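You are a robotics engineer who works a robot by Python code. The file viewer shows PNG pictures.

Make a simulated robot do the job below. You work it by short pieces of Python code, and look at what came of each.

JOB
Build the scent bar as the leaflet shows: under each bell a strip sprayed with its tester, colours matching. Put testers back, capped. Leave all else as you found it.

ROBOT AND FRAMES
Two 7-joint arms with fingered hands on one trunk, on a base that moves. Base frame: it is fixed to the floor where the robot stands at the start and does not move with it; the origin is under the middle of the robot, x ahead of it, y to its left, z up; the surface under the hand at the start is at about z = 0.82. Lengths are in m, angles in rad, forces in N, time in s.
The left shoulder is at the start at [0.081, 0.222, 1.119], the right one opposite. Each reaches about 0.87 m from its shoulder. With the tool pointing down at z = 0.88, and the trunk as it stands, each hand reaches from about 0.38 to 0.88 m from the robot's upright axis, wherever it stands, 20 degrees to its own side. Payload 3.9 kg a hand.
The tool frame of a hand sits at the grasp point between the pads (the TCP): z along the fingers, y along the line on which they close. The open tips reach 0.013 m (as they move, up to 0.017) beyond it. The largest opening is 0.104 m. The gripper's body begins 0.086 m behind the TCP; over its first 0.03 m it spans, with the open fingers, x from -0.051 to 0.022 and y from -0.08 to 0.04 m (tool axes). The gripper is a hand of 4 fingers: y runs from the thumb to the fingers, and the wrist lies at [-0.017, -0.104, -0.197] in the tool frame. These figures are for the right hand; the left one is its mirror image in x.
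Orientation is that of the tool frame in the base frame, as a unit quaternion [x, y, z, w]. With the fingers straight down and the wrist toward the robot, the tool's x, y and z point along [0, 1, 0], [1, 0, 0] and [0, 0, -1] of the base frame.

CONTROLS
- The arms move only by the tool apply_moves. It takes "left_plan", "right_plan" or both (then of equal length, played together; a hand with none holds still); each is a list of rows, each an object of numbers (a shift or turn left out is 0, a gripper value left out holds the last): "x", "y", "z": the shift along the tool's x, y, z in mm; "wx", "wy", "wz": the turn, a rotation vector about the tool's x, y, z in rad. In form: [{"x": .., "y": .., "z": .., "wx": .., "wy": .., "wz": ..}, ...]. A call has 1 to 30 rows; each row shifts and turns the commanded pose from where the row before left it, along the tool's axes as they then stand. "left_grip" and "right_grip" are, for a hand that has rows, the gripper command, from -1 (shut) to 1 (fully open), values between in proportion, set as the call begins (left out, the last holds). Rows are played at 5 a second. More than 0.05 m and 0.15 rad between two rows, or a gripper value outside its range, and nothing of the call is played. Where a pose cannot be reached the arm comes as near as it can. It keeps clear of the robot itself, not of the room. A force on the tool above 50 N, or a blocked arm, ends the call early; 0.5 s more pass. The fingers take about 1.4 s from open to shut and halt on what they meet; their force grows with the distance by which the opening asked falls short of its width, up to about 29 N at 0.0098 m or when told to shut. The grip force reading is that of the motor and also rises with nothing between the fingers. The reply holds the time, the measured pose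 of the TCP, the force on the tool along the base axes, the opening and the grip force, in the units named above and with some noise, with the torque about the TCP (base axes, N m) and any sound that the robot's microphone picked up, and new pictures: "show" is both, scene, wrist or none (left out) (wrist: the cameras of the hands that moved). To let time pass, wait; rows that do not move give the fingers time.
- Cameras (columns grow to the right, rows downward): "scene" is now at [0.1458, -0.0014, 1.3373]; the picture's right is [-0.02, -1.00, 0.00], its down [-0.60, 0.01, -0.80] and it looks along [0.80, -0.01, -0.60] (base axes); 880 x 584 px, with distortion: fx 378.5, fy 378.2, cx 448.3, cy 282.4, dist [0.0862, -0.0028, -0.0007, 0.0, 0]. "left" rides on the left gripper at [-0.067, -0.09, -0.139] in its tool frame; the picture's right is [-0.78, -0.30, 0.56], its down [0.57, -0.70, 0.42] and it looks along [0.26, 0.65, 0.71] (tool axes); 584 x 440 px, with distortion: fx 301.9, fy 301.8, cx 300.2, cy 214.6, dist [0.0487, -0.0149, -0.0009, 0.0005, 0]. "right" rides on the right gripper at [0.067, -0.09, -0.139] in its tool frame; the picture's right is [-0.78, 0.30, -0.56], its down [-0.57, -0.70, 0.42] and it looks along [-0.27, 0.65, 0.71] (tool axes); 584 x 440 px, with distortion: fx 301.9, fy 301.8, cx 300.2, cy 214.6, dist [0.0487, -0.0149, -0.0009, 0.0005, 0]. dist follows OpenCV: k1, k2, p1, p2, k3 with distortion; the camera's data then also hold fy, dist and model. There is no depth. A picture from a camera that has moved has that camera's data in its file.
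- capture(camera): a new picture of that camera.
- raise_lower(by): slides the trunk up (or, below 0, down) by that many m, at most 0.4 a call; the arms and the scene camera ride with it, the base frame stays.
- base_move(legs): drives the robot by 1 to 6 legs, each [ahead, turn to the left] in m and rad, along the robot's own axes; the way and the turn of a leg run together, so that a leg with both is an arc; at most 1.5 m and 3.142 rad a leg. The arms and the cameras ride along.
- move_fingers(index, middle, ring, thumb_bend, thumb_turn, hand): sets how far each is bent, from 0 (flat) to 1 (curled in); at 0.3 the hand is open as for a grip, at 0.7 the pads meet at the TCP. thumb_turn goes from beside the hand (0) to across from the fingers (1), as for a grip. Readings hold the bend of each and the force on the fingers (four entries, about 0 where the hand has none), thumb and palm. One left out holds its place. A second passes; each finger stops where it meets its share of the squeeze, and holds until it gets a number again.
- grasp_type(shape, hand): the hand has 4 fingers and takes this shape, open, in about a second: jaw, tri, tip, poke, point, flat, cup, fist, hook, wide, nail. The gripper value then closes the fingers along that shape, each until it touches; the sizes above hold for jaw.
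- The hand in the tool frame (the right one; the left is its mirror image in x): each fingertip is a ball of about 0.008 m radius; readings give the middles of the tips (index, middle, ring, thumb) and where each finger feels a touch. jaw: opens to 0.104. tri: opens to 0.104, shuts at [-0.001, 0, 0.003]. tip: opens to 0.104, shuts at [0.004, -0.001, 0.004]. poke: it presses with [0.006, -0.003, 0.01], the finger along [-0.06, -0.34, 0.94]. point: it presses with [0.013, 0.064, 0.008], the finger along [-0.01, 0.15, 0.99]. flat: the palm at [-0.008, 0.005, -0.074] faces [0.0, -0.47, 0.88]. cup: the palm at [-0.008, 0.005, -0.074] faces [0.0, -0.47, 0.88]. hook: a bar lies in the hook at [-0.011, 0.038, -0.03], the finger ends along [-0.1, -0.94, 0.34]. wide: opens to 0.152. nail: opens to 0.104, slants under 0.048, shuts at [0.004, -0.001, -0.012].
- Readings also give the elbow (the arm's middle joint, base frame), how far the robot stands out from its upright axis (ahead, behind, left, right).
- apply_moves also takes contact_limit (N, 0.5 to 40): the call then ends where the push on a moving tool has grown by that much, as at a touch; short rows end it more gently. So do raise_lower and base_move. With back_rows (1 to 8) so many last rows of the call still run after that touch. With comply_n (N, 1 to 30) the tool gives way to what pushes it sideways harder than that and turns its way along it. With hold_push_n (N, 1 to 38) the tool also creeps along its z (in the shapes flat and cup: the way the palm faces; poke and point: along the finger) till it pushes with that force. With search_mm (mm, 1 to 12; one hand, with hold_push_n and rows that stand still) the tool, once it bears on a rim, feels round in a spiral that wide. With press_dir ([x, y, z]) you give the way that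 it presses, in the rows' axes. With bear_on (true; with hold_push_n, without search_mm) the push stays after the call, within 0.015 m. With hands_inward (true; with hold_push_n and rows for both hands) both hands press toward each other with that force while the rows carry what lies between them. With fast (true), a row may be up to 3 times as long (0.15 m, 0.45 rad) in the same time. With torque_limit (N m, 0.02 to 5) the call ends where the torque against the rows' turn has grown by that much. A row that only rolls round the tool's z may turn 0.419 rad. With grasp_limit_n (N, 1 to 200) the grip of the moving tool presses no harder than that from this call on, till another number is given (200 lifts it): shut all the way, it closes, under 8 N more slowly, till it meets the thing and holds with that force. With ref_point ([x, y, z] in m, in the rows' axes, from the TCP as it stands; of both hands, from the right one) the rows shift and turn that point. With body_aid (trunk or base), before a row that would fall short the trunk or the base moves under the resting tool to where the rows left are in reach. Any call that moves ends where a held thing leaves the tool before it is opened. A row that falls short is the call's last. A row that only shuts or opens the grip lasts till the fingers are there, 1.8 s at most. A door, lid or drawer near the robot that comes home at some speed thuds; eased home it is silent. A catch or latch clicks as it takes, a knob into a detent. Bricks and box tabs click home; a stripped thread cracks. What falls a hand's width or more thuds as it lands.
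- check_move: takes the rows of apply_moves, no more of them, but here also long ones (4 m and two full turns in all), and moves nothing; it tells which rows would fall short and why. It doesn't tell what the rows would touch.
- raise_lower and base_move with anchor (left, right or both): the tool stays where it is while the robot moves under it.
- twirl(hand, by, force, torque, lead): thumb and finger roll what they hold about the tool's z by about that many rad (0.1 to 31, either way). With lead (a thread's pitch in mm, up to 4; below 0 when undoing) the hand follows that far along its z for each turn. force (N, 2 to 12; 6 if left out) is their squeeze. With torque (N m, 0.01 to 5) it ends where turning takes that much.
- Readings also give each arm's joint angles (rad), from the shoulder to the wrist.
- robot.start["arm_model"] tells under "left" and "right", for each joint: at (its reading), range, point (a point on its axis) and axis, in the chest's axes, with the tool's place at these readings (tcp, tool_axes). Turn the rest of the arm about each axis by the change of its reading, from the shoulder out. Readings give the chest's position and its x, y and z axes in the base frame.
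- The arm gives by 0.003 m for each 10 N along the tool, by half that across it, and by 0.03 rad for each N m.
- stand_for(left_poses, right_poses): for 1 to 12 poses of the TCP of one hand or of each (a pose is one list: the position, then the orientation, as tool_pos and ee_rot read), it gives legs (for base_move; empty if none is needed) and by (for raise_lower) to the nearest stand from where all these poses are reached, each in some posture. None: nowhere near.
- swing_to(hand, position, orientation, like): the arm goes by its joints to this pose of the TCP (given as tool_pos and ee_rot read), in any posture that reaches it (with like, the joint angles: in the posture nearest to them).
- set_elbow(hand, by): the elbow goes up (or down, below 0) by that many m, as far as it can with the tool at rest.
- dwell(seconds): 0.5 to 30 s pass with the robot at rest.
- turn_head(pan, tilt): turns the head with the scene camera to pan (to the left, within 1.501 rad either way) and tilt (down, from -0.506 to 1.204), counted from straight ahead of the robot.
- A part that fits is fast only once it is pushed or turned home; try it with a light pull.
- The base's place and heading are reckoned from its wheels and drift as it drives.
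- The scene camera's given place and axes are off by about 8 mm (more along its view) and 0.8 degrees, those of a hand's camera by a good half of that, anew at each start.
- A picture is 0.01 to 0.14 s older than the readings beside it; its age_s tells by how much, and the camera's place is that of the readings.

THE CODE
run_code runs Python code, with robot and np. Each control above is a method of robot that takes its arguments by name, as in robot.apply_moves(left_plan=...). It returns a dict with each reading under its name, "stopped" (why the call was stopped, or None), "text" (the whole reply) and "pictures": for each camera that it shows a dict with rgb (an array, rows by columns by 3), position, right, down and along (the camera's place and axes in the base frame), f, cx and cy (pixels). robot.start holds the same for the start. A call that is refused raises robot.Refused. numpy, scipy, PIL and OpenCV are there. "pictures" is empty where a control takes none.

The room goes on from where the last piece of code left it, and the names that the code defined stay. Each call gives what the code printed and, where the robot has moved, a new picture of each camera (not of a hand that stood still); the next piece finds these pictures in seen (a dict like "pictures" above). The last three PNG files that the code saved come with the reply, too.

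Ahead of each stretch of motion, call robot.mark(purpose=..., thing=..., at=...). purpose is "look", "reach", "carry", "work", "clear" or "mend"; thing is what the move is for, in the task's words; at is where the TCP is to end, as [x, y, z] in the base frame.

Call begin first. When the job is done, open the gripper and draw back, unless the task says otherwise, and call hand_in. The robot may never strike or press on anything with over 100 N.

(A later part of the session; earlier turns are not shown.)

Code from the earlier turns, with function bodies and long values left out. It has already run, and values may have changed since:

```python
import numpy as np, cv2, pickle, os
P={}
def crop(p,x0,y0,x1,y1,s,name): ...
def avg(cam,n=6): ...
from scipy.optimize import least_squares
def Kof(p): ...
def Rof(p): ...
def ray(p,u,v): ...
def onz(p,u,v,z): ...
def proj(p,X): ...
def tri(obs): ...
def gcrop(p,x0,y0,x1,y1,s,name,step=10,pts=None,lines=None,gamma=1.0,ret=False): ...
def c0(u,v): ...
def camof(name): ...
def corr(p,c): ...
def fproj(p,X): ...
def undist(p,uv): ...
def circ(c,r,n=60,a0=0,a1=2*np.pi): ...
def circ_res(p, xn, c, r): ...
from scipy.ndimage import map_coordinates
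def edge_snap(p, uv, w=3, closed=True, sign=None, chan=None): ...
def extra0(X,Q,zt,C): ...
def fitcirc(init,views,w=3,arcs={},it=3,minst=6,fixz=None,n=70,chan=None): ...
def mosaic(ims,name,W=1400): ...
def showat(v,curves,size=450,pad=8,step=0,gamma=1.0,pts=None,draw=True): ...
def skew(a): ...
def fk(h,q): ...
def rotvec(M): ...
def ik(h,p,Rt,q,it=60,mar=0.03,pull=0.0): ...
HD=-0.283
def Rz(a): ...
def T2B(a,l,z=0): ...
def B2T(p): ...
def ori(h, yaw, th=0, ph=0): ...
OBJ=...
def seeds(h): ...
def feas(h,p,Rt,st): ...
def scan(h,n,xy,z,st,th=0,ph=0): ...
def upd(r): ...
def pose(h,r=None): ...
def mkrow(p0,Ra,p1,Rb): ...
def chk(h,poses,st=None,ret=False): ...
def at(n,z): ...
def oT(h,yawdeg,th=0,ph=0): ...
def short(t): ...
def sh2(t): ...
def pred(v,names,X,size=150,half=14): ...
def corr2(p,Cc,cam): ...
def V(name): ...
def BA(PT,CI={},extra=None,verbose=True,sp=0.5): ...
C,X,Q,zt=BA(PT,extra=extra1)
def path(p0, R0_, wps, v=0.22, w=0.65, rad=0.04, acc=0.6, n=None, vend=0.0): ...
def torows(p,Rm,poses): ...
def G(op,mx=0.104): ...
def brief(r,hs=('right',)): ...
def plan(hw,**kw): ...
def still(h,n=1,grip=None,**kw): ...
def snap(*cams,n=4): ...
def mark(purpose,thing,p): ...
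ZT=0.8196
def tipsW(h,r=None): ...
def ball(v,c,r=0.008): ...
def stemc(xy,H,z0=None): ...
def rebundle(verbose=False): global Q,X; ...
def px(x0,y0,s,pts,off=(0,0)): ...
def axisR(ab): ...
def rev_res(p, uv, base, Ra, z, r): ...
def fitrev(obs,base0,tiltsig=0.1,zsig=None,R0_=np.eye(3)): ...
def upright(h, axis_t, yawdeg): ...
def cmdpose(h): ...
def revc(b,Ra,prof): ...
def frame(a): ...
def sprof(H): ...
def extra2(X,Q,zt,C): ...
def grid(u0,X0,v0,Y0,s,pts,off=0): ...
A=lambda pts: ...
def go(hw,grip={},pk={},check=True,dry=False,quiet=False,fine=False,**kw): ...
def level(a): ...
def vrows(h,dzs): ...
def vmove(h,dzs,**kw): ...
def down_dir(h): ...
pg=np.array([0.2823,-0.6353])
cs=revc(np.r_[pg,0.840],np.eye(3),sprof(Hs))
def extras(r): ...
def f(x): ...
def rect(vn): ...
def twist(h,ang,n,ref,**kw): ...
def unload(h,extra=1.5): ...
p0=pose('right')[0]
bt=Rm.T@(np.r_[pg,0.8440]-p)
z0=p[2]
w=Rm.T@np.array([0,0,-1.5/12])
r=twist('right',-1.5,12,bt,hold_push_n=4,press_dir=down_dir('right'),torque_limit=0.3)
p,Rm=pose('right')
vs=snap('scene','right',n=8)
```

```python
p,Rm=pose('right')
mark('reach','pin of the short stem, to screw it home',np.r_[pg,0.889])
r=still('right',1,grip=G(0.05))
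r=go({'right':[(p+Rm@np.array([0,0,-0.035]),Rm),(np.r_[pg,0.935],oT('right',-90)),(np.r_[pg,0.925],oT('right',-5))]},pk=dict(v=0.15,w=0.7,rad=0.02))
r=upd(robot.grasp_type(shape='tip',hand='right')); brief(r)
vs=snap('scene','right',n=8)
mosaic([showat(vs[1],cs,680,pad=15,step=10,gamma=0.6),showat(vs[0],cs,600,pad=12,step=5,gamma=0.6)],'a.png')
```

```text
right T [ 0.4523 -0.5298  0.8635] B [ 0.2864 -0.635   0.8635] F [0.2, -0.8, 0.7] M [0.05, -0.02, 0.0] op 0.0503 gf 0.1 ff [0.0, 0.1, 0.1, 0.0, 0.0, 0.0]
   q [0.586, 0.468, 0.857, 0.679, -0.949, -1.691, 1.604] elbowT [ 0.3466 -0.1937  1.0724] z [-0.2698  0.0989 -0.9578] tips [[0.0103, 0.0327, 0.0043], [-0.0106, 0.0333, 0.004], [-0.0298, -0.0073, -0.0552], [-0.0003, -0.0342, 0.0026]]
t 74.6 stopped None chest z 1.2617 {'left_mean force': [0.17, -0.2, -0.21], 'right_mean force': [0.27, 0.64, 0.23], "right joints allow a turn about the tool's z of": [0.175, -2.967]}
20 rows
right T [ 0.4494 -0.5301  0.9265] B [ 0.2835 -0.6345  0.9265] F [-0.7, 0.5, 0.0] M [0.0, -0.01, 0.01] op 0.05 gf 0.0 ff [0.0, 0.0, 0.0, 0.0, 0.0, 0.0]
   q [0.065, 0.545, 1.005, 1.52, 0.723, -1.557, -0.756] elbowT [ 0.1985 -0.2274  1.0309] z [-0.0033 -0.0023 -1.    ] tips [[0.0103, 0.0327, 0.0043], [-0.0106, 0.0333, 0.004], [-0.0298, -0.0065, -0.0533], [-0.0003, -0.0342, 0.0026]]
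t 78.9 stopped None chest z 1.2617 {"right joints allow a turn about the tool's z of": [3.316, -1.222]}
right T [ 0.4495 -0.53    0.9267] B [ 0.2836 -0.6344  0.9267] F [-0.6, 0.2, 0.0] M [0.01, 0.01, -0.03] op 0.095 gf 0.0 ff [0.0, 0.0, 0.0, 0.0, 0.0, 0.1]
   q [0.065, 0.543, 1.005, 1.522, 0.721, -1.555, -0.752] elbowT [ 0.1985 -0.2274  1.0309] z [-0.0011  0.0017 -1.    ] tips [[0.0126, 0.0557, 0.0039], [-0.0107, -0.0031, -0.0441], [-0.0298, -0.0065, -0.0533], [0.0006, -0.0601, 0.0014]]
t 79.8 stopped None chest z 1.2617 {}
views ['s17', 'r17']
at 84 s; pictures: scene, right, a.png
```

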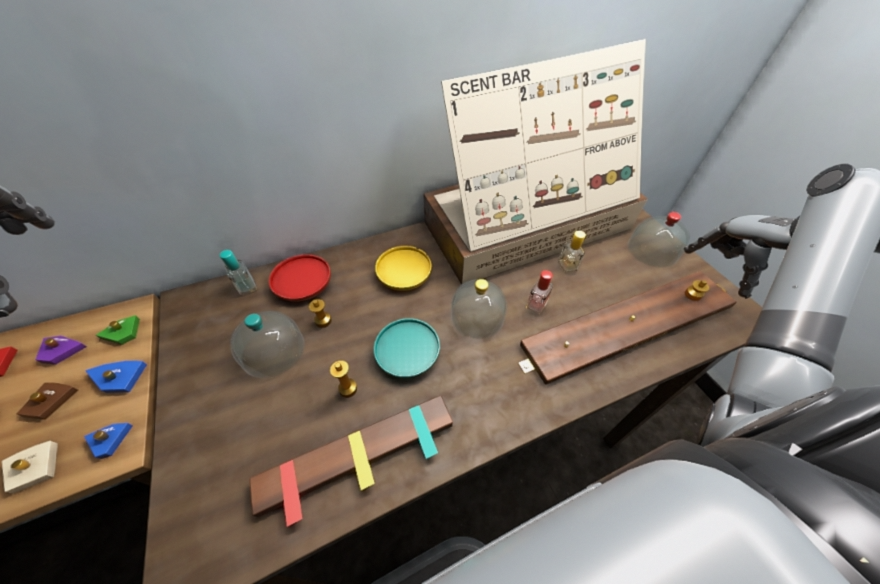

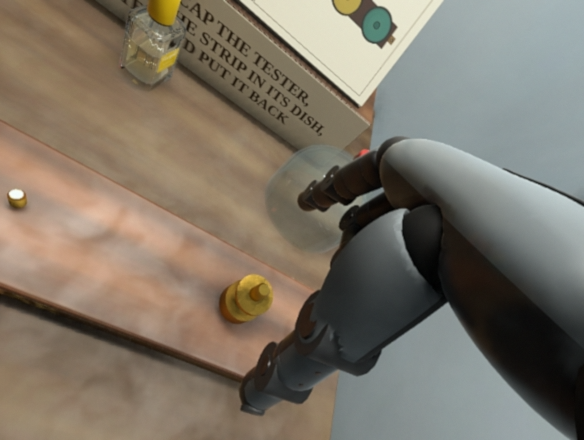

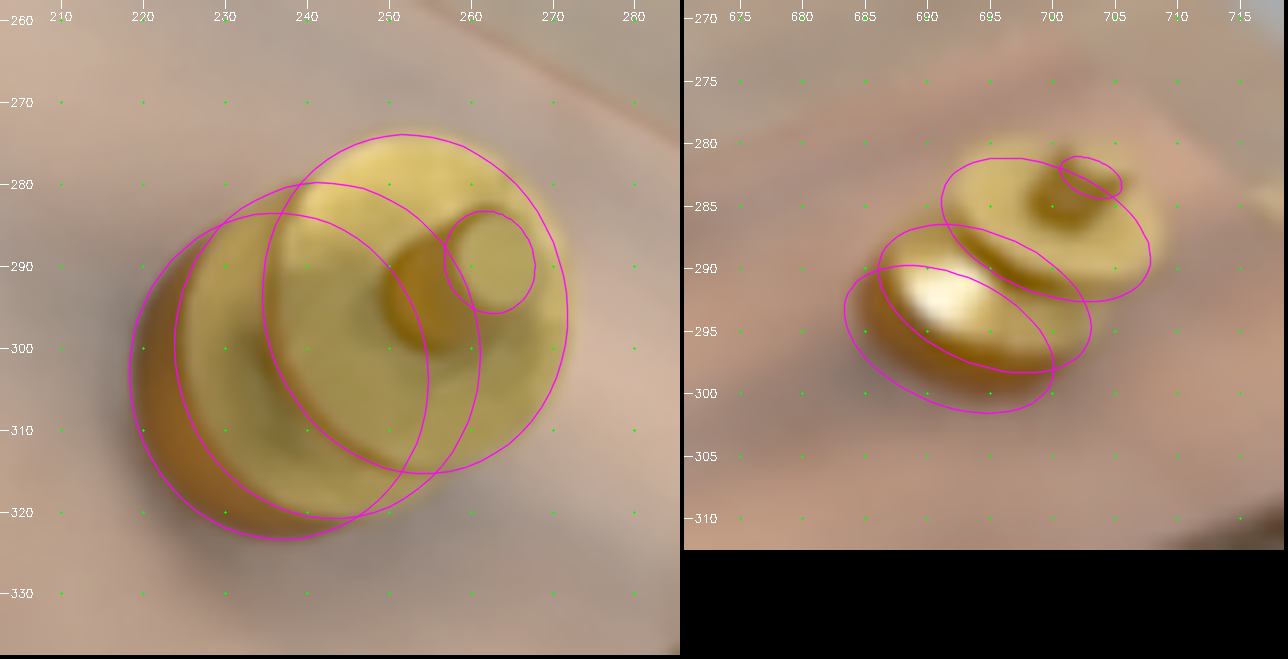

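```python
print(onz(V('r17'),262.8,289.7,0.885),tri([(V('r17'),262.8,289.7),(V('r12'),329.3,260),(V('r13'),330,260.5),(V('r16'),331.5,261.5)]))
ax3=np.array([0.2815,-0.6345]); Rg=oT('right',-5)
tg=np.r_[ax3,0.8845]-Rg@np.array([0.004,-0.001,0])
mark('reach','pin of the short stem, to screw it home',tg)
r=go({'right':[(tg+[0,0,0.015],Rg),(tg,Rg)]},grip={'right':G(0.028)},pk=dict(v=0.05,acc=0.2,rad=0.01),contact_limit=6)
vs=snap('right')
```

```text
[ 0.2811 -0.6339  0.885 ] (array([ 0.2808, -0.6326,  0.8873]), [array([-0.1, -0.8]), array([-1.2, -1.3]), array([-1.3,  1.3]), array([ 0.8, -3.4])])
6 rows
right T [ 0.4487 -0.5332  0.8849] B [ 0.282  -0.6373  0.8849] F [0.7, 0.3, -0.7] M [-0.05, 0.01, -0.02] op 0.0279 gf 0.0 ff [0.0, 0.1, 0.1, 0.0, 0.1, 0.0]
   q [0.056, 0.524, 0.991, 1.435, 0.723, -1.464, -0.812] elbowT [ 0.196  -0.2285  1.0246] z [-0.0011  0.0017 -1.    ] tips [[0.0086, 0.0206, 0.0041], [-0.0111, -0.0035, -0.0456], [-0.0298, -0.0065, -0.0533], [-0.0003, -0.022, 0.0016]]
t 86.5 stopped None chest z 1.2617 {"right joints allow a turn about the tool's z of": [3.142, -1.047]}
views ['r18']
at 86 s; pictures: scene, right
```

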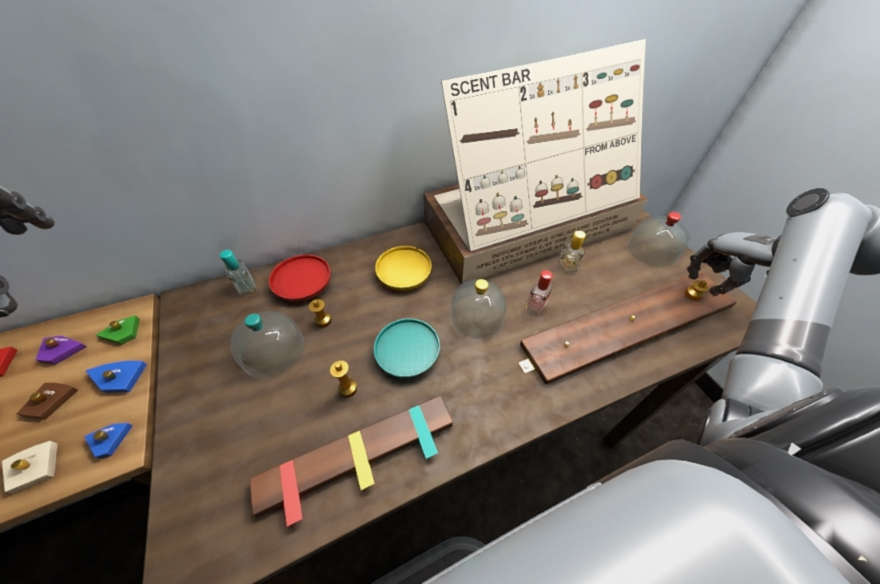

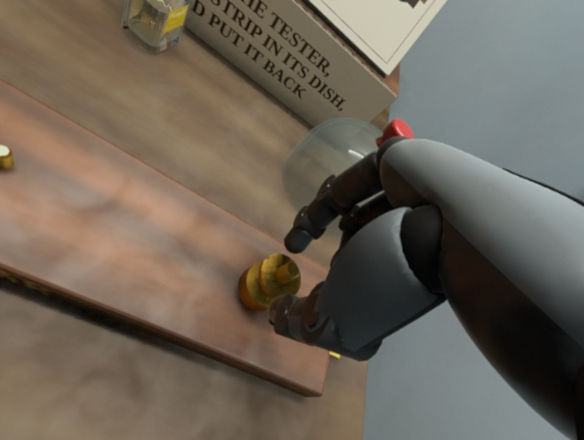

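```python
mark('work','screw the short stem home',tg)
r=upd(robot.twirl(hand='right',by=6.3,force=8,torque=0.08,lead=1.5)); brief(r); extras(r)
vs=snap('scene','right',n=8)
mosaic([showat('r18',cs,600,pad=15,step=10,gamma=0.6),showat(vs[1],cs,600,pad=15,step=10,gamma=0.6),showat('s17',cs,600,pad=12,step=5,gamma=0.6),showat(vs[0],cs,600,pad=12,step=5,gamma=0.6)],'a.png')
```

```text
right T [ 0.4516 -0.5282  0.8864] B [ 0.2861 -0.6333  0.8864] F [0.5, -0.6, -0.3] M [0.02, 0.01, -0.03] op 0.0276 gf 0.1 ff [0.0, 0.0, 0.0, 0.0, 0.1, 0.0]
   q [0.002, 0.527, 0.937, 1.478, 0.763, -1.422, -0.74] elbowT [ 0.1805 -0.227   1.0259] z [-0.0022 -0.0039 -1.    ] tips [[0.0089, 0.0194, 0.0045], [-0.0112, -0.0032, -0.0458], [-0.0298, -0.0065, -0.0533], [0.0, -0.0218, 0.0029]]
t 121.5 stopped None chest z 1.2617 {'left_mean force': [-0.1, 0.05, -0.04], 'right_mean force': [0.13, 0.49, 0.2], 'fingers rolled': 6.301, 'strokes': 4}
['fingers rolled: 6.301', 'strokes: 4']
views ['s19', 'r19']
at 122 s; pictures: scene, right, a.png
```

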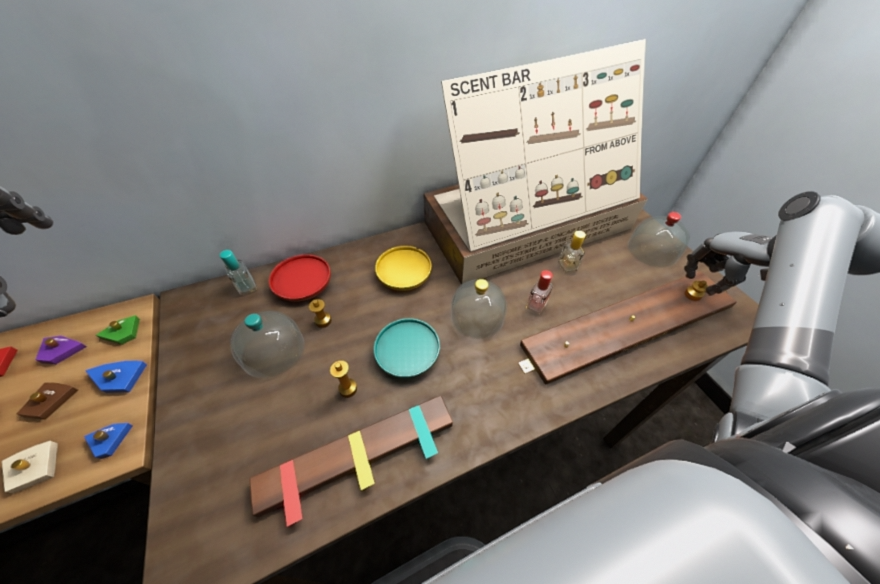

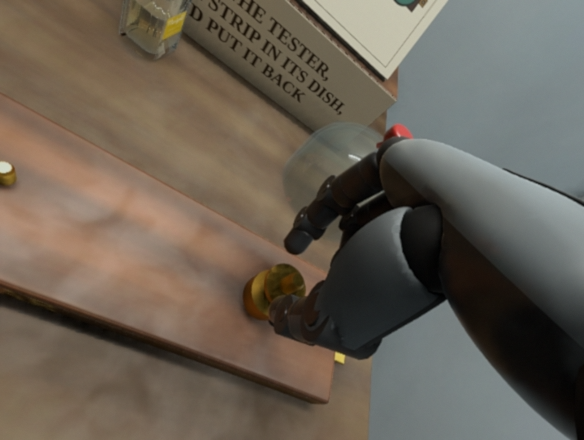

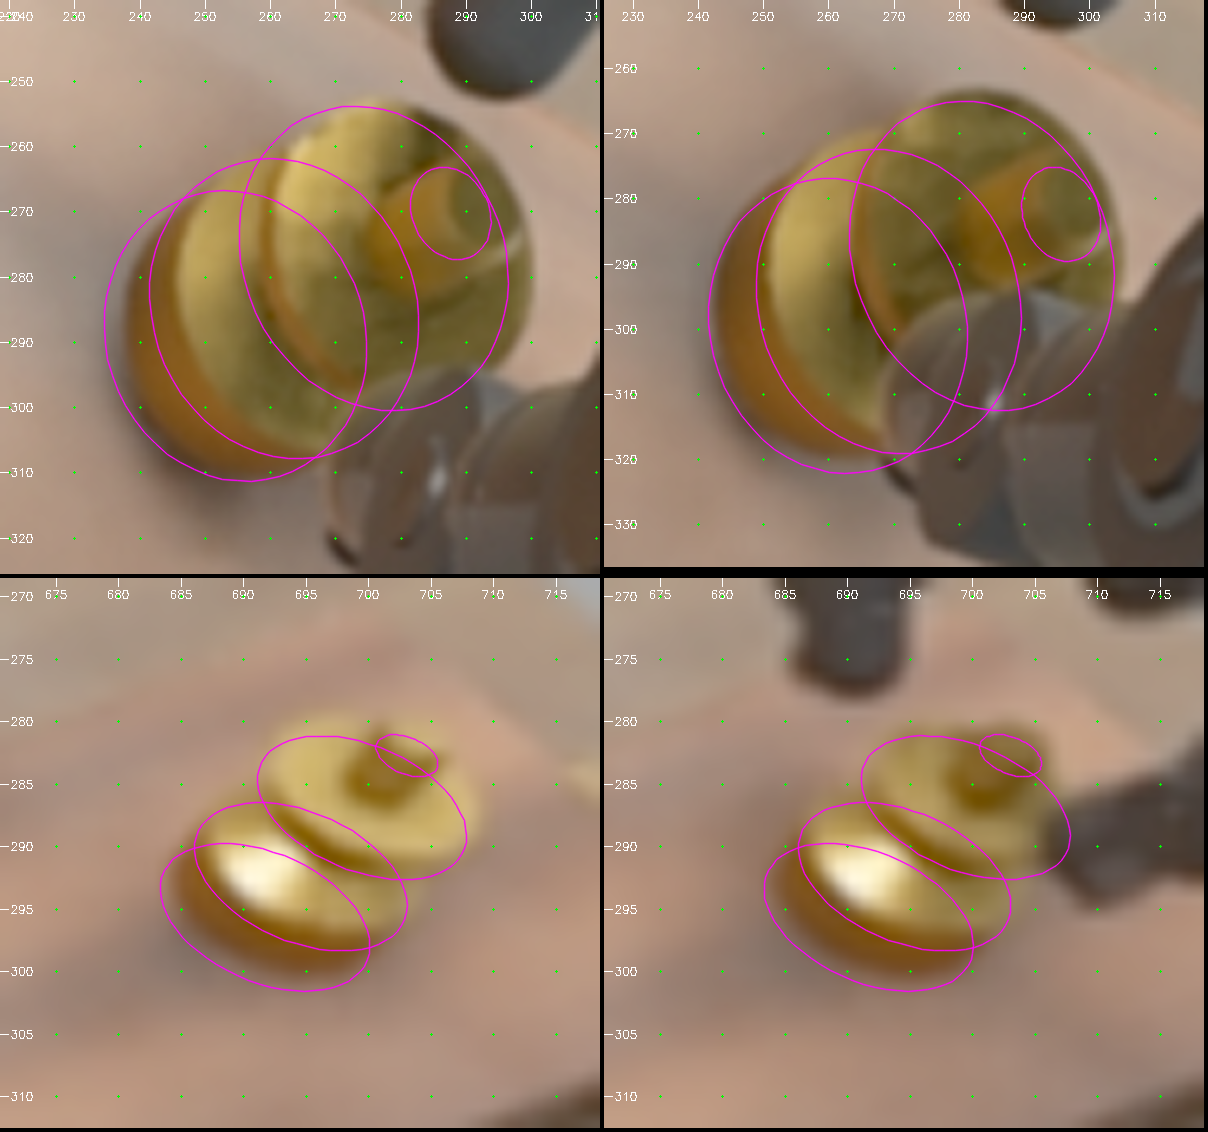

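```python
from scipy.optimize import minimize
def shift(a,b,box):
    x0,y0,x1,y1=box; A=a[y0:y1,x0:x1].astype(float); yy,xx=np.mgrid[y0:y1,x0:x1]
    def f(d):
        B=np.stack([map_coordinates(b[y0-8:y1+8,x0-8:x1+8,k].astype(float),[yy-y0+8+d[1],xx-x0+8+d[0]],order=3) for k in range(3)],-1)
        A_=A-A.mean((0,1));B_=B-B.mean((0,1)); return -(A_*B_).sum()/np.sqrt((A_**2).sum()*(B_**2).sum())
    s=minimize(f,[0.01,0.01],method='Nelder-Mead',options=dict(xatol=1e-3,fatol=1e-7,initial_simplex=[[0,0],[.5,0],[0,.5]])); return s.x,-s.fun
print('px per mm down',fproj(V('s19'),np.r_[pg,0.85])-fproj(V('s19'),np.r_[pg,0.851]))
for k in ['s7','s12','s18','s19']:
    if k in P:
        a,b=P['s17']['rgb'],P[k]['rgb']
        d1=shift(a,b,(683,288,698,302));d2=shift(a,b,(625,310,640,325));d3=shift(a,b,(572,228,588,246))
        print(k,d1,d2,d3,'rel',d1[0]-d2[0])
```

```text
px per mm down [[-0.2683  0.3031]]
s7 (array([0.6602, 0.0115]), np.float64(0.9416475334081449)) (array([0.6794, 0.15  ]), np.float64(0.9839457028383771)) (array([0.5838, 0.0523]), np.float64(0.9976861306723624)) rel [-0.0191 -0.1385]
s12 (array([ 0.153 , -0.1637]), np.float64(0.9091342754439585)) (array([ 0.0836, -0.0984]), np.float64(0.992843430511994)) (array([ 0.0254, -0.1237]), np.float64(0.9983310128886528)) rel [ 0.0694 -0.0653]
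s19 (array([-0.1514,  0.0209]), np.float64(0.984316224443501)) (array([ 0.0138, -0.0042]), np.float64(0.9982858113596856)) (array([ 0.0039, -0.0091]), np.float64(0.9999236034865235)) rel [-0.1652  0.0252]
at 122 s; pictures: none, as the robot has not moved
```

```python
def ortho(v,cT,half,z,res=0.001):
    a=np.arange(-half[0],half[0],res);l=np.arange(-half[1],half[1],res);A,L=np.meshgrid(a,l,indexing='ij')
    pts=(np.c_[(A+cT[0]).ravel(),(L+cT[1]).ravel(),np.full(A.size,z)])@Rz(HD).T
    uv=fproj(V(v),pts).reshape(*A.shape,2).astype(np.float32)
    return cv2.remap(P[v]['rgb'],uv[...,0],uv[...,1],cv2.INTER_CUBIC)[::-1,::-1]
def sweep(va,vb,cT,half,zs):
    out=[]
    for z in zs:
        I=[cv2.cvtColor(ortho(v,cT,half,z).copy(),cv2.COLOR_RGB2GRAY).astype(float) for v in (va,vb)]
        I=[cv2.GaussianBlur(i,(0,0),1.5)-cv2.GaussianBlur(i,(0,0),8) for i in I]
        out.append((I[0]*I[1]).sum()/np.sqrt((I[0]**2).sum()*(I[1]**2).sum()))
    return round(zs[int(np.argmax(out))],4),round(max(out),2)
zs=np.arange(0.80,0.86,0.001)
for va,vb in [('r0','s4'),('r4','s3'),('r0','r3'),('r4','r0'),('l0','r3'),('r5','r0'),('l0','s4')]:
    print(va,vb,sweep(va,vb,(0.73,0.09),(0.03,0.025),zs),sweep(va,vb,(0.62,0.16),(0.03,0.03),zs))
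for va,vb in [('r6','s4'),('r17','s4'),('r13','s4'),('r6','r13'),('r17','r13'),('r17','s1')]:
    print(va,vb,'board',sweep(va,vb,(0.455,-0.47),(0.03,0.03),zs),'table',sweep(va,vb,(0.57,-0.46),(0.04,0.035),zs))
mosaic([gcrop(P['r13'],235,235,345,335,6,None,10,gamma=0.8,ret=True),gcrop(P['r16'],235,235,345,335,6,None,10,gamma=0.8,ret=True),gcrop(P['r5'],185,100,295,210,6,None,10,gamma=0.8,ret=True),gcrop(P['r6'],235,235,345,335,6,None,10,gamma=0.8,ret=True)],'a.png')
```

```text
r0 s4 (np.float64(0.846), np.float64(0.18)) (np.float64(0.836), np.float64(0.67))
r4 s3 (np.float64(0.824), np.float64(0.61)) (np.float64(0.835), np.float64(0.41))
r0 r3 (np.float64(0.8), np.float64(0.25)) (np.float64(0.814), np.float64(0.14))
r4 r0 (np.float64(0.82), np.float64(0.37)) (np.float64(0.819), np.float64(0.74))
code53:11: RuntimeWarning: invalid value encountered in scalar divide
  out.append((I[0]*I[1]).sum()/np.sqrt((I[0]**2).sum()*(I[1]**2).sum()))
l0 r3 (np.float64(0.845), np.float64(0.08)) (np.float64(0.837), np.float64(0.02))
r5 r0 (np.float64(0.807), np.float64(0.08)) (np.float64(0.813), np.float64(0.8))
l0 s4 (np.float64(0.845), np.float64(-0.08)) (np.float64(0.8), np.float64(0.2))
r6 s4 board (np.float64(0.84), np.float64(0.9)) table (np.float64(0.819), np.float64(0.97))
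r17 s4 board (np.float64(0.839), np.float64(0.74)) table (np.float64(0.817), np.float64(0.88))
r13 s4 board (np.float64(0.844), np.float64(0.88)) table (np.float64(0.835), np.float64(0.18))
r6 r13 board (np.float64(0.844), np.float64(0.88)) table (np.float64(0.856), np.float64(0.23))
r17 r13 board (np.float64(0.845), np.float64(0.73)) table (np.float64(0.859), np.float64(0.21))
r17 s1 board (np.float64(0.837), np.float64(0.74)) table (np.float64(0.82), np.float64(0.84))
at 122 s; pictures: a.png
```

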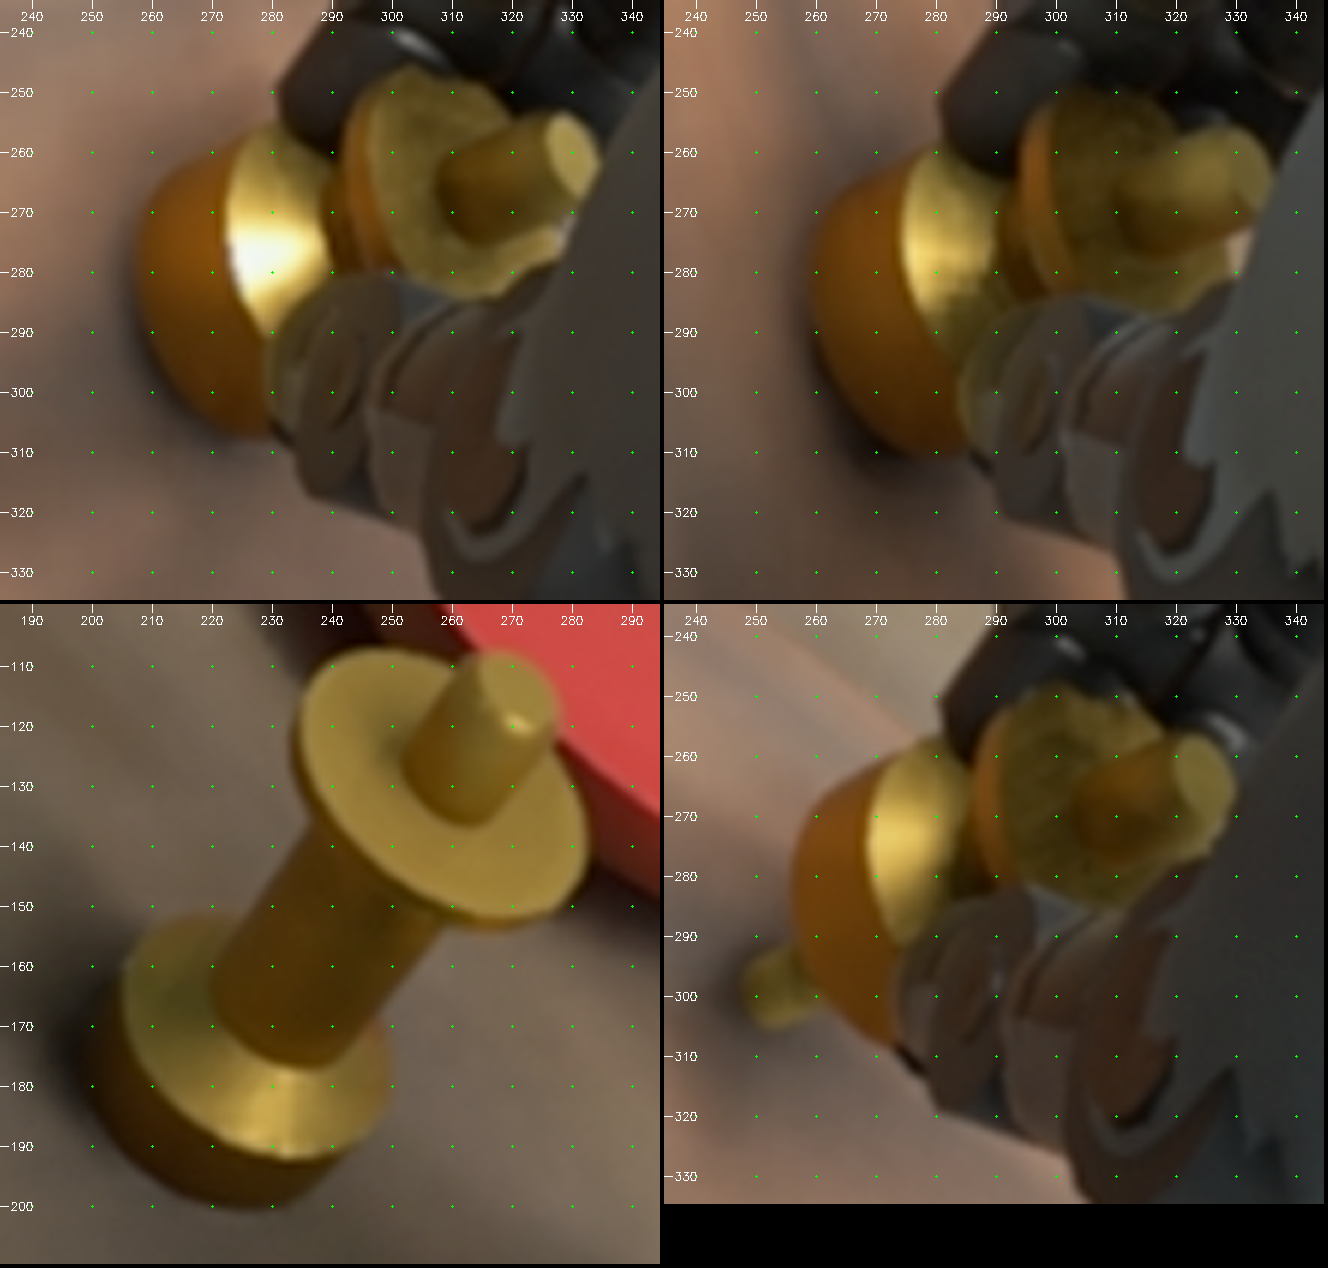

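```python
def thick(v,top,bot,z=0.840):
    T=onz(V(v),*top,z); f=lambda h: fproj(V(v),T-[0,0,h[0]])[0]-bot
    s=least_squares(f,[0.02],x_scale=.01); return T,s.x,s.fun
print(thick('r9',(331.5,409.5),(309.7,413.5)));print(thick('r6',(308.3,415.5),(290,418)));print(thick('s1',(701.5,394.8),(697.5,402.2)))
mosaic([gcrop(P['r19'],295,345,355,415,9,None,5,gamma=0.7,ret=True),gcrop(P['r16'],150,160,240,240,8,None,5,gamma=0.7,ret=True),gcrop(P['s17'],510,330,560,390,10,None,5,gamma=0.7,ret=True),gcrop(P['r12'],0,170,90,270,6,None,10,gamma=0.7,ret=True)],'a.png')
```

```text
(array([ 0.2213, -0.6883,  0.84  ]), array([0.0179]), array([-0.1778, -1.6121]))
(array([ 0.2205, -0.688 ,  0.84  ]), array([0.0183]), array([-0.0832, -1.5142]))
(array([ 0.2207, -0.688 ,  0.84  ]), array([0.0185]), array([0.1145, 0.0595]))
at 122 s; pictures: a.png
```

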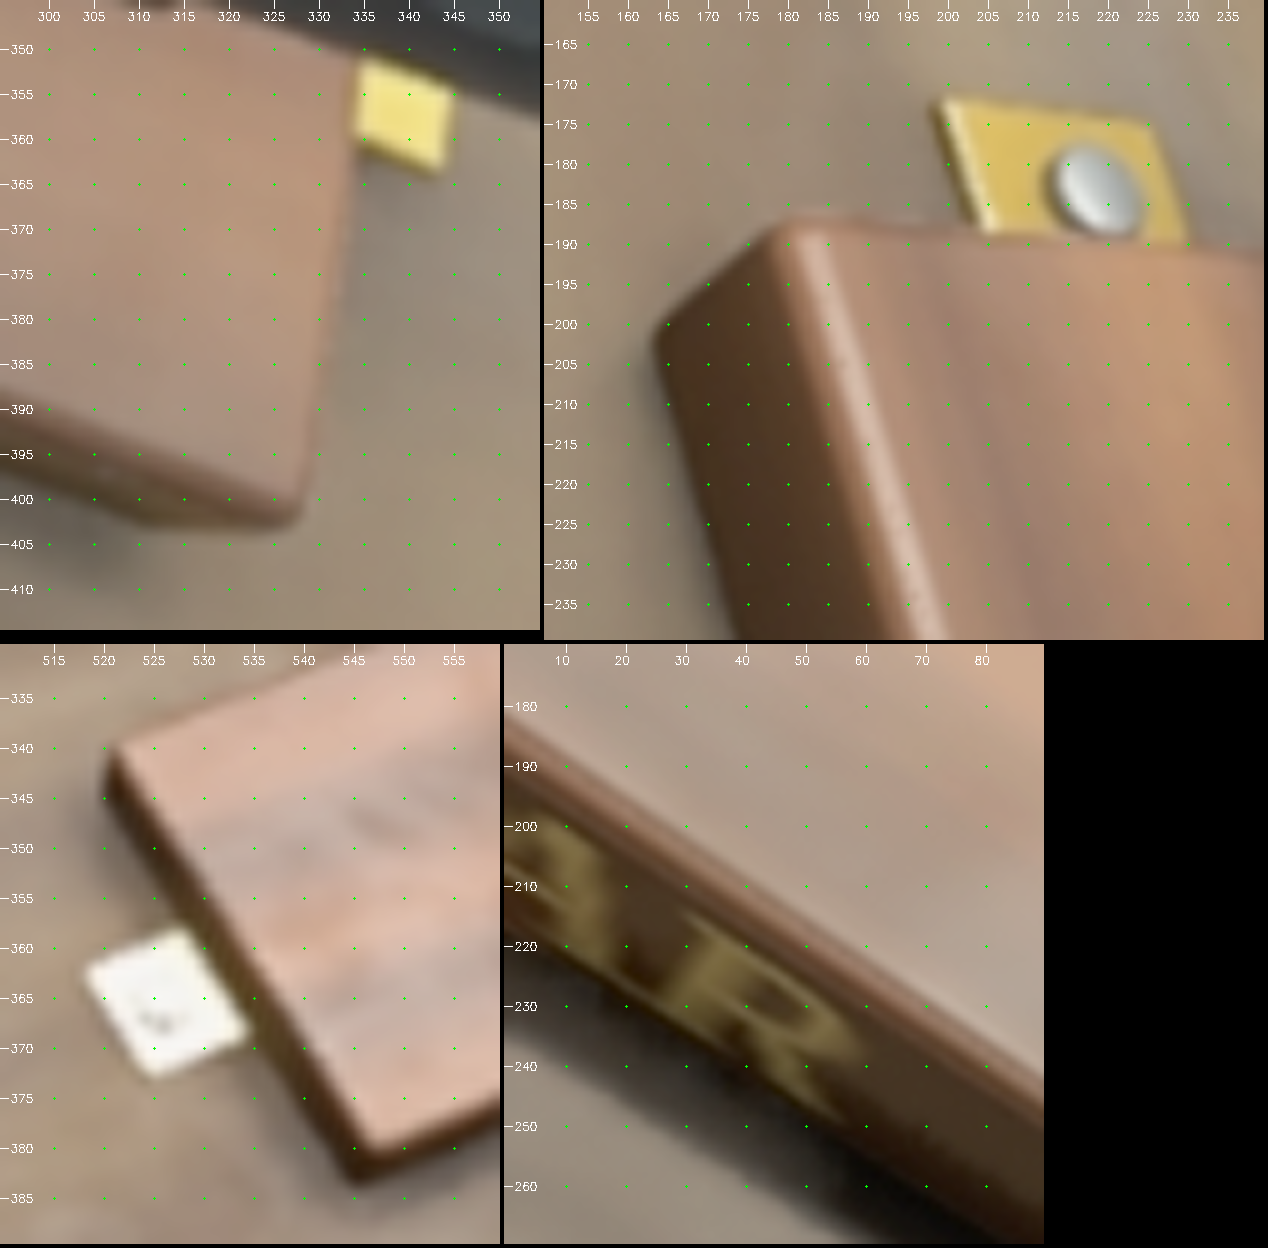

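```python
p,Rm=pose('right')
mark('reach','tall stem',at('tall',0.862))
r=go({'right':[(p+[0,0,0.05],Rm),(T2B(0.47,-0.35,0.985),None),(T2B(0.52,0.05,0.985),None),(at('tall',0.95),oT('right',35))]},pk=dict(rad=0.06))
r=upd(robot.grasp_type(shape='tri',hand='right'))
vs=snap('scene','right')
c2=stemc(OBJ['tall'],0.0815)
mosaic([showat(vs[1],c2,680,pad=15,step=10,gamma=0.7),showat(vs[0],cs,600,pad=12,step=5,gamma=0.6)],'a.png')
```

```text
20 rows
right T [0.5364 0.1611 0.9485] B [0.56   0.0049 0.9485] F [-0.2, 0.3, -1.2] M [0.02, 0.01, -0.02] op 0.0277 gf 0.0 ff [0.0, 0.1, 0.1, 0.0, 0.1, 0.0]
   q [0.133, 0.243, -0.721, 2.213, 0.122, -1.506, 0.267] elbowT [ 0.2245 -0.1102  0.981 ] z [-0.0007 -0.0044 -1.    ] tips [[0.0089, 0.0194, 0.0045], [-0.0112, -0.0032, -0.0458], [-0.0298, -0.0065, -0.0533], [0.0, -0.0218, 0.0029]]
t 126.1 stopped None chest z 1.2618 {"right joints allow a turn about the tool's z of": [1.047, -4.014]}
views ['s20', 'r20']
at 127 s; pictures: scene, right, a.png
```

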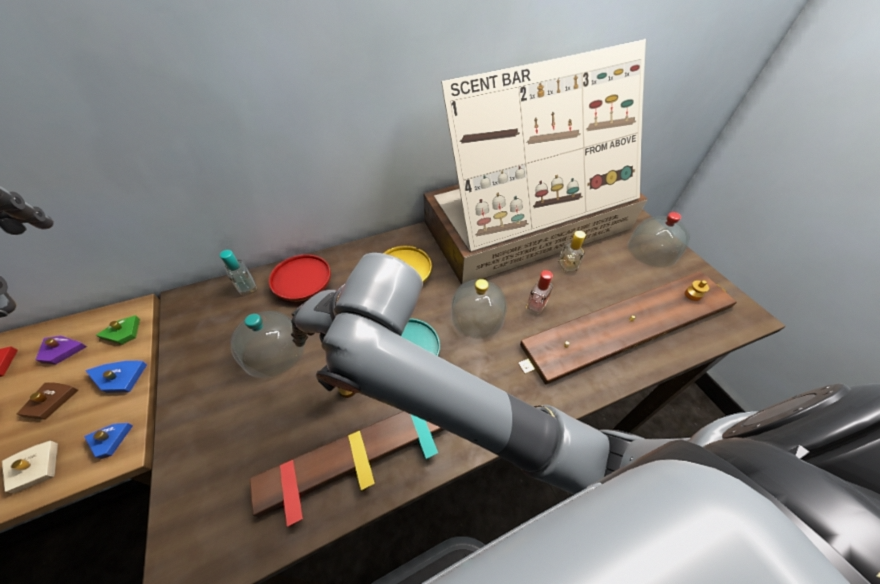

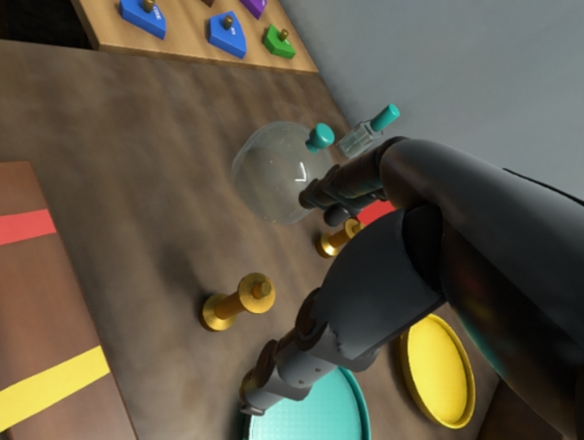

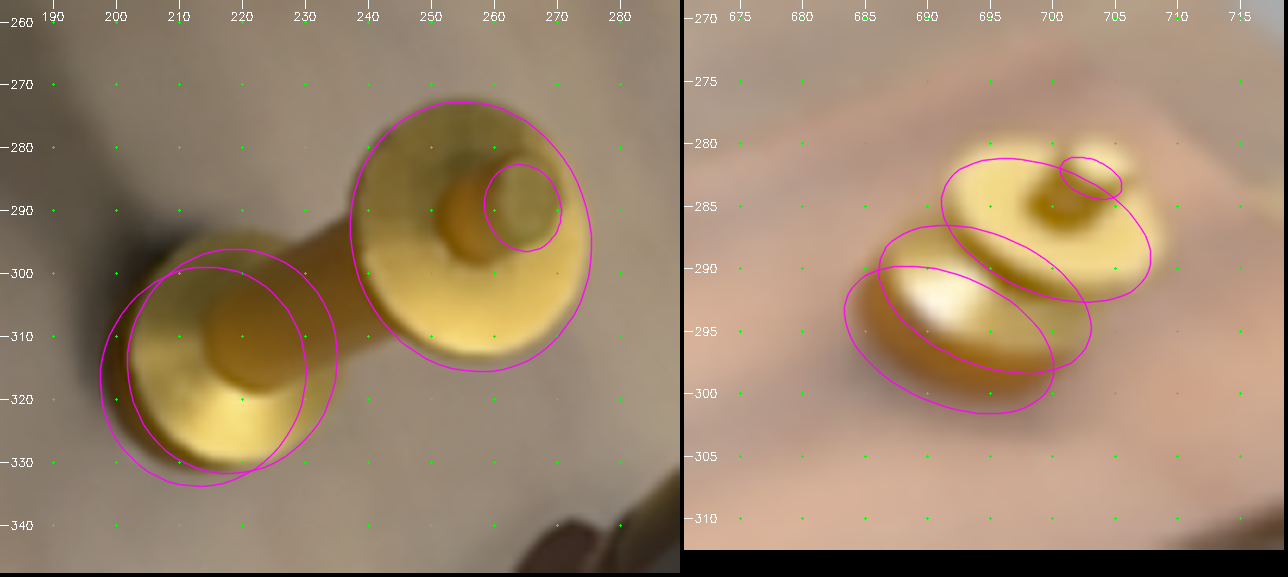

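```python
Rg=oT('right',35); c=onz(V('r20'),265,288,0.9131); print(c,OBJ['tall'])
OBJ['tall']=(c[:2]+OBJ['tall'])/2
tg=at('tall',0.862)-Rg@np.array([-0.001,0.0,0])
r=go({'right':[(tg+[0,0,0.05],Rg),(tg,Rg)]},grip={'right':G(0.056)},pk=dict(v=0.1,acc=0.3,rad=0.02))
vs0=snap('right')
r=still('right',1,grip=-1)
vs=snap('right','scene')
c2=revc(at('tall',ZT),np.eye(3),sprof(0.081))
mosaic([showat(vs0[0],c2,680,pad=15,step=10,gamma=0.6),showat(vs[0],c2,680,pad=15,step=10,gamma=0.6)],'a.png')
```

```text
[0.5601 0.0057 0.9131] [0.5597 0.0051]
7 rows
right T [0.5363 0.1635 0.8621] B [0.5606 0.0072 0.8621] F [1.1, 0.2, -0.3] M [-0.01, 0.0, 0.02] op 0.055 gf 0.2 ff [0.1, 0.1, 0.0, 0.1, 0.0, 0.0]
   q [0.035, 0.279, -0.773, 2.042, 0.065, -1.241, 0.262] elbowT [ 0.1942 -0.1198  0.976 ] z [-0.0007 -0.0044 -1.    ] tips [[0.0103, 0.0358, 0.0041], [-0.0115, 0.0358, 0.0031], [-0.0298, -0.0065, -0.0533], [0.0005, -0.0361, 0.003]]
t 129.1 stopped None chest z 1.2618 {"right joints allow a turn about the tool's z of": [0.873, -4.014]}
views ['r21']
right T [0.5363 0.1635 0.8623] B [0.5606 0.0072 0.8623] F [-0.4, -0.1, -0.5] M [-0.02, 0.02, 0.01] op 0.0049 gf 20.6 ff [4.4, 2.4, 0.1, 0.0, 6.9, 0.0]
   q [0.035, 0.279, -0.771, 2.044, 0.065, -1.241, 0.262] elbowT [ 0.1942 -0.1198  0.976 ] z [-0.0023 -0.0032 -1.    ] tips [[0.0079, 0.0111, 0.0041], [-0.0113, 0.0075, 0.0035], [-0.0296, -0.0069, -0.0555], [0.0002, -0.0144, 0.0037]]
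t 131.4 stopped None chest z 1.2618 {'left_mean force': [-0.13, 0.01, 0.27], 'right_mean force': [-0.16, 0.11, -0.16], 'right_touch': [[0.005, 0.006, 0.0036], [-0.0059, 0.0034, 0.0042], None, [0.0, -0.0079, 0.0031]], "right joints allow a turn about the tool's z of": [0.873, -4.014]}
views ['r22', 's22']
at 131 s; pictures: scene, right, a.png
```

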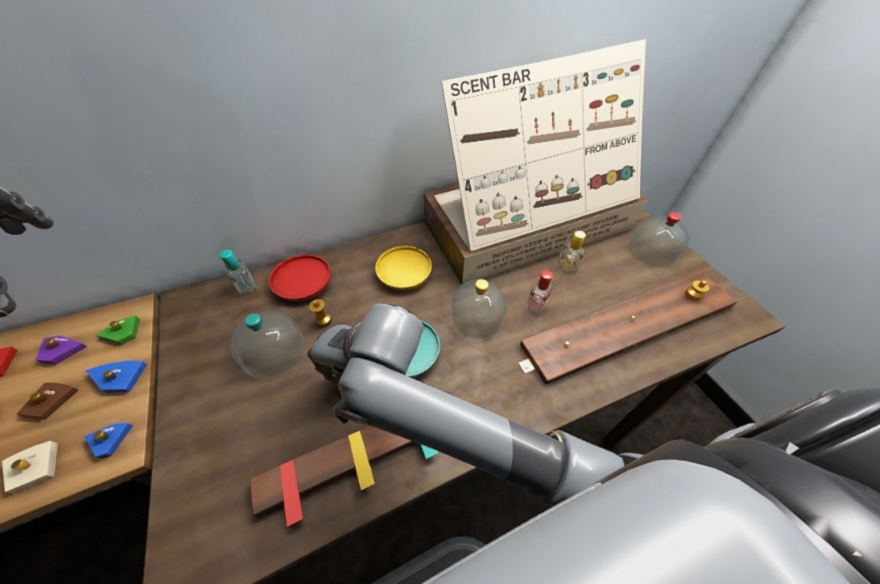

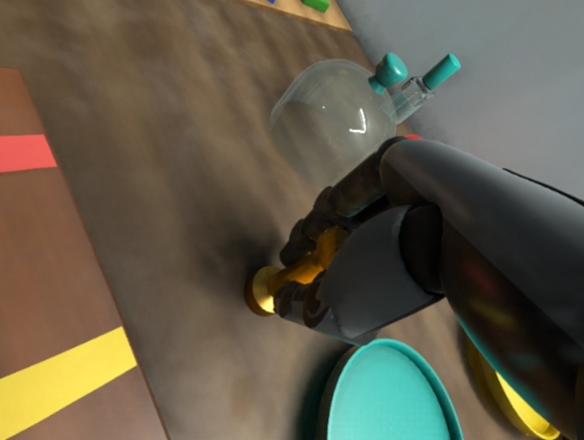

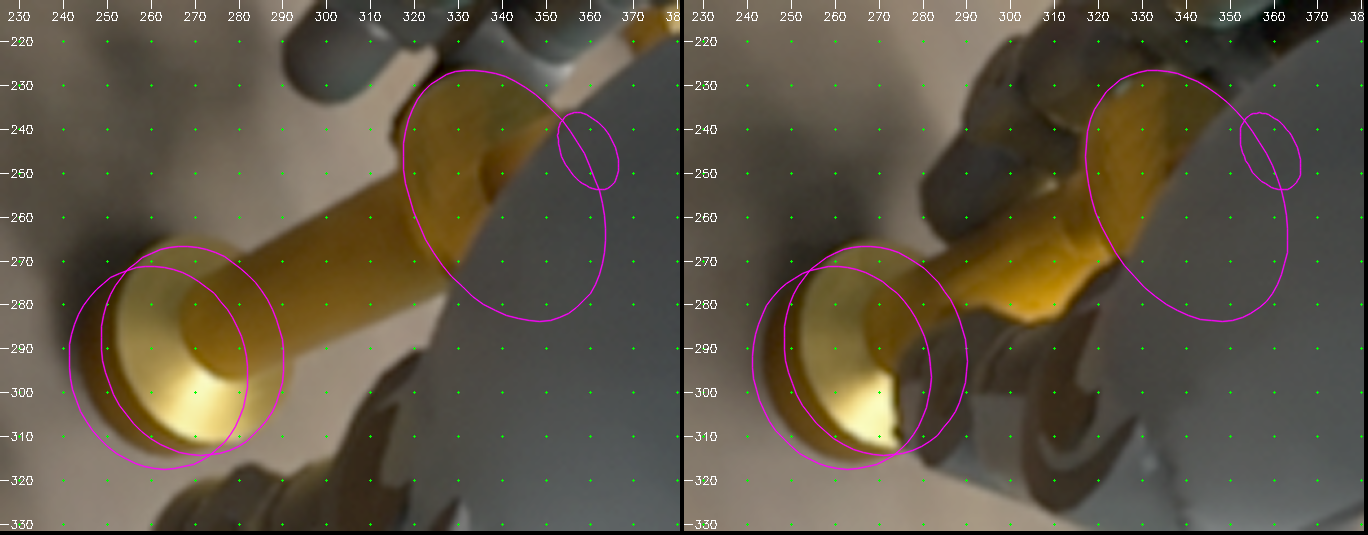

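```python
p,Rm=pose('right'); zpick=p[2]
bt=Rm.T@(np.array([*onz(V('r22'),*fproj(V('r22'),at('tall',ZT+0.081))[0],ZT+0.081)[:2],ZT])-p); at_=Rm.T@np.array([0,0,1.]); print(bt,at_)
pg=OBJ['peg2'].copy(); Rg=upright('right',at_,15)
tg=np.r_[pg,0.868]-Rg@bt
mark('carry','tall stem to the middle peg',np.r_[pg,0.842]-Rg@bt)
r=go({'right':[(p+[0,0,0.06],Rm),(T2B(0.52,0.03,0.985),oT('right',40)),(T2B(0.49,-0.25,0.985),oT('right',35)),(tg+[0,0,0.05],Rg),(tg,Rg)]},pk=dict(rad=0.05))
vs=snap('right','scene',n=8)
p,Rm=pose('right'); c2=revc(p+Rm@bt,frame(Rm@at_),sprof(0.081))+[circ(X['peg2'],.004),circ(X['peg2']-[0,0,.0108],.004)]
mosaic([showat(vs[0],c2,800,pad=15,step=10,gamma=0.6),showat(vs[1],c2,580,pad=10,step=5,gamma=0.6)],'a.png')
```

```text
[-0.0014 -0.0011  0.0427] [-0.0023 -0.0032 -1.    ]
18 rows
right T [ 0.4485 -0.3796  0.9091] B [ 0.3247 -0.4897  0.9091] F [-0.1, -0.9, -3.0] M [-0.03, 0.02, 0.0] op 0.0025 gf 28.7 ff [19.1, 13.4, 0.0, 0.0, 27.1, 0.1]
   q [-0.344, 0.492, 0.688, 1.983, 1.052, -1.445, -0.649] elbowT [ 0.0866 -0.2131  1.0237] z [-0.0056  0.0029 -1.    ] tips [[0.0074, 0.0109, 0.0049], [-0.0112, 0.0063, 0.0033], [-0.0304, -0.0033, -0.0638], [-0.0016, -0.0121, 0.0025]]
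t 135.5 stopped None chest z 1.2617 {'right_touch': [[0.0053, 0.0068, 0.0034], [-0.0072, 0.0037, 0.005], None, [-0.0008, -0.0055, 0.0022]], "right joints allow a turn about the tool's z of": [4.538, -2.967]}
views ['r23', 's23']
at 136 s; pictures: scene, right, a.png
```

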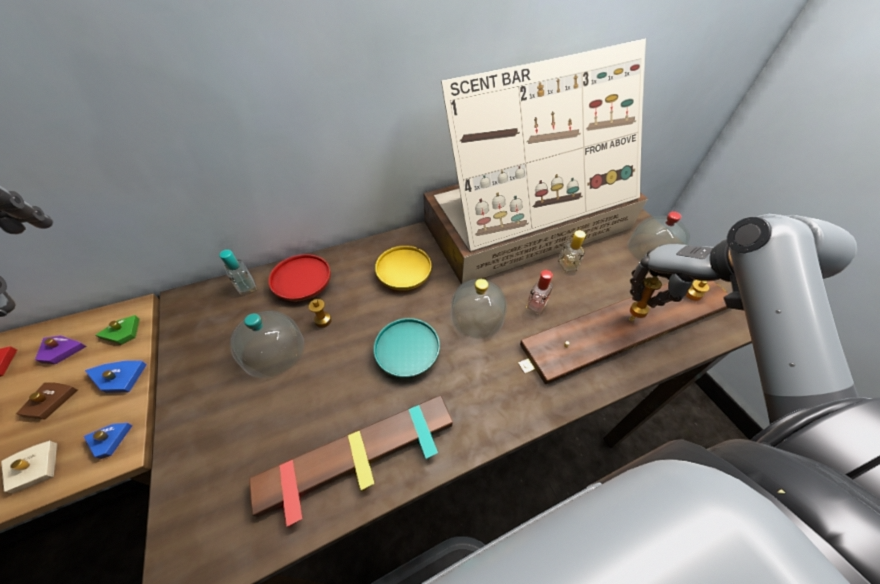

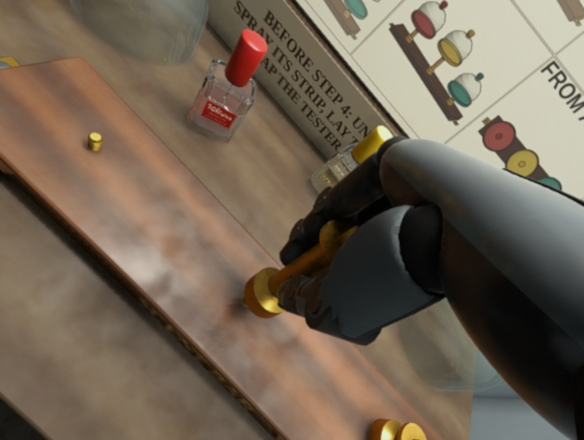

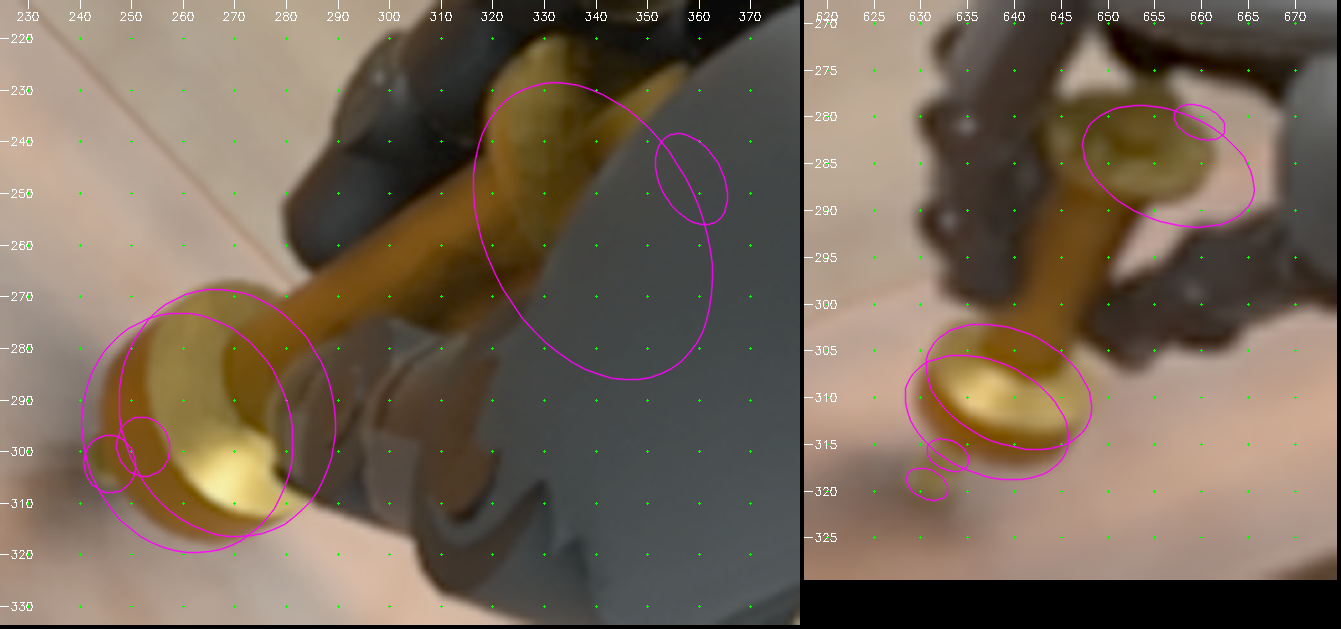

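```python
mosaic([gcrop(P['r20'],192,265,282,338,7.5,None,5,gamma=0.6,ret=True),gcrop(P['r21'],238,220,358,322,6,None,10,gamma=0.6,ret=True)],'a.png')
mosaic([gcrop(P['r23'],236,212,362,324,7.5,None,5,gamma=0.6,ret=True),gcrop(P['s23'],624,268,666,326,10.5,None,5,gamma=0.6,ret=True)],'b.png')
```

```text
at 136 s; pictures: a.png, b.png
```

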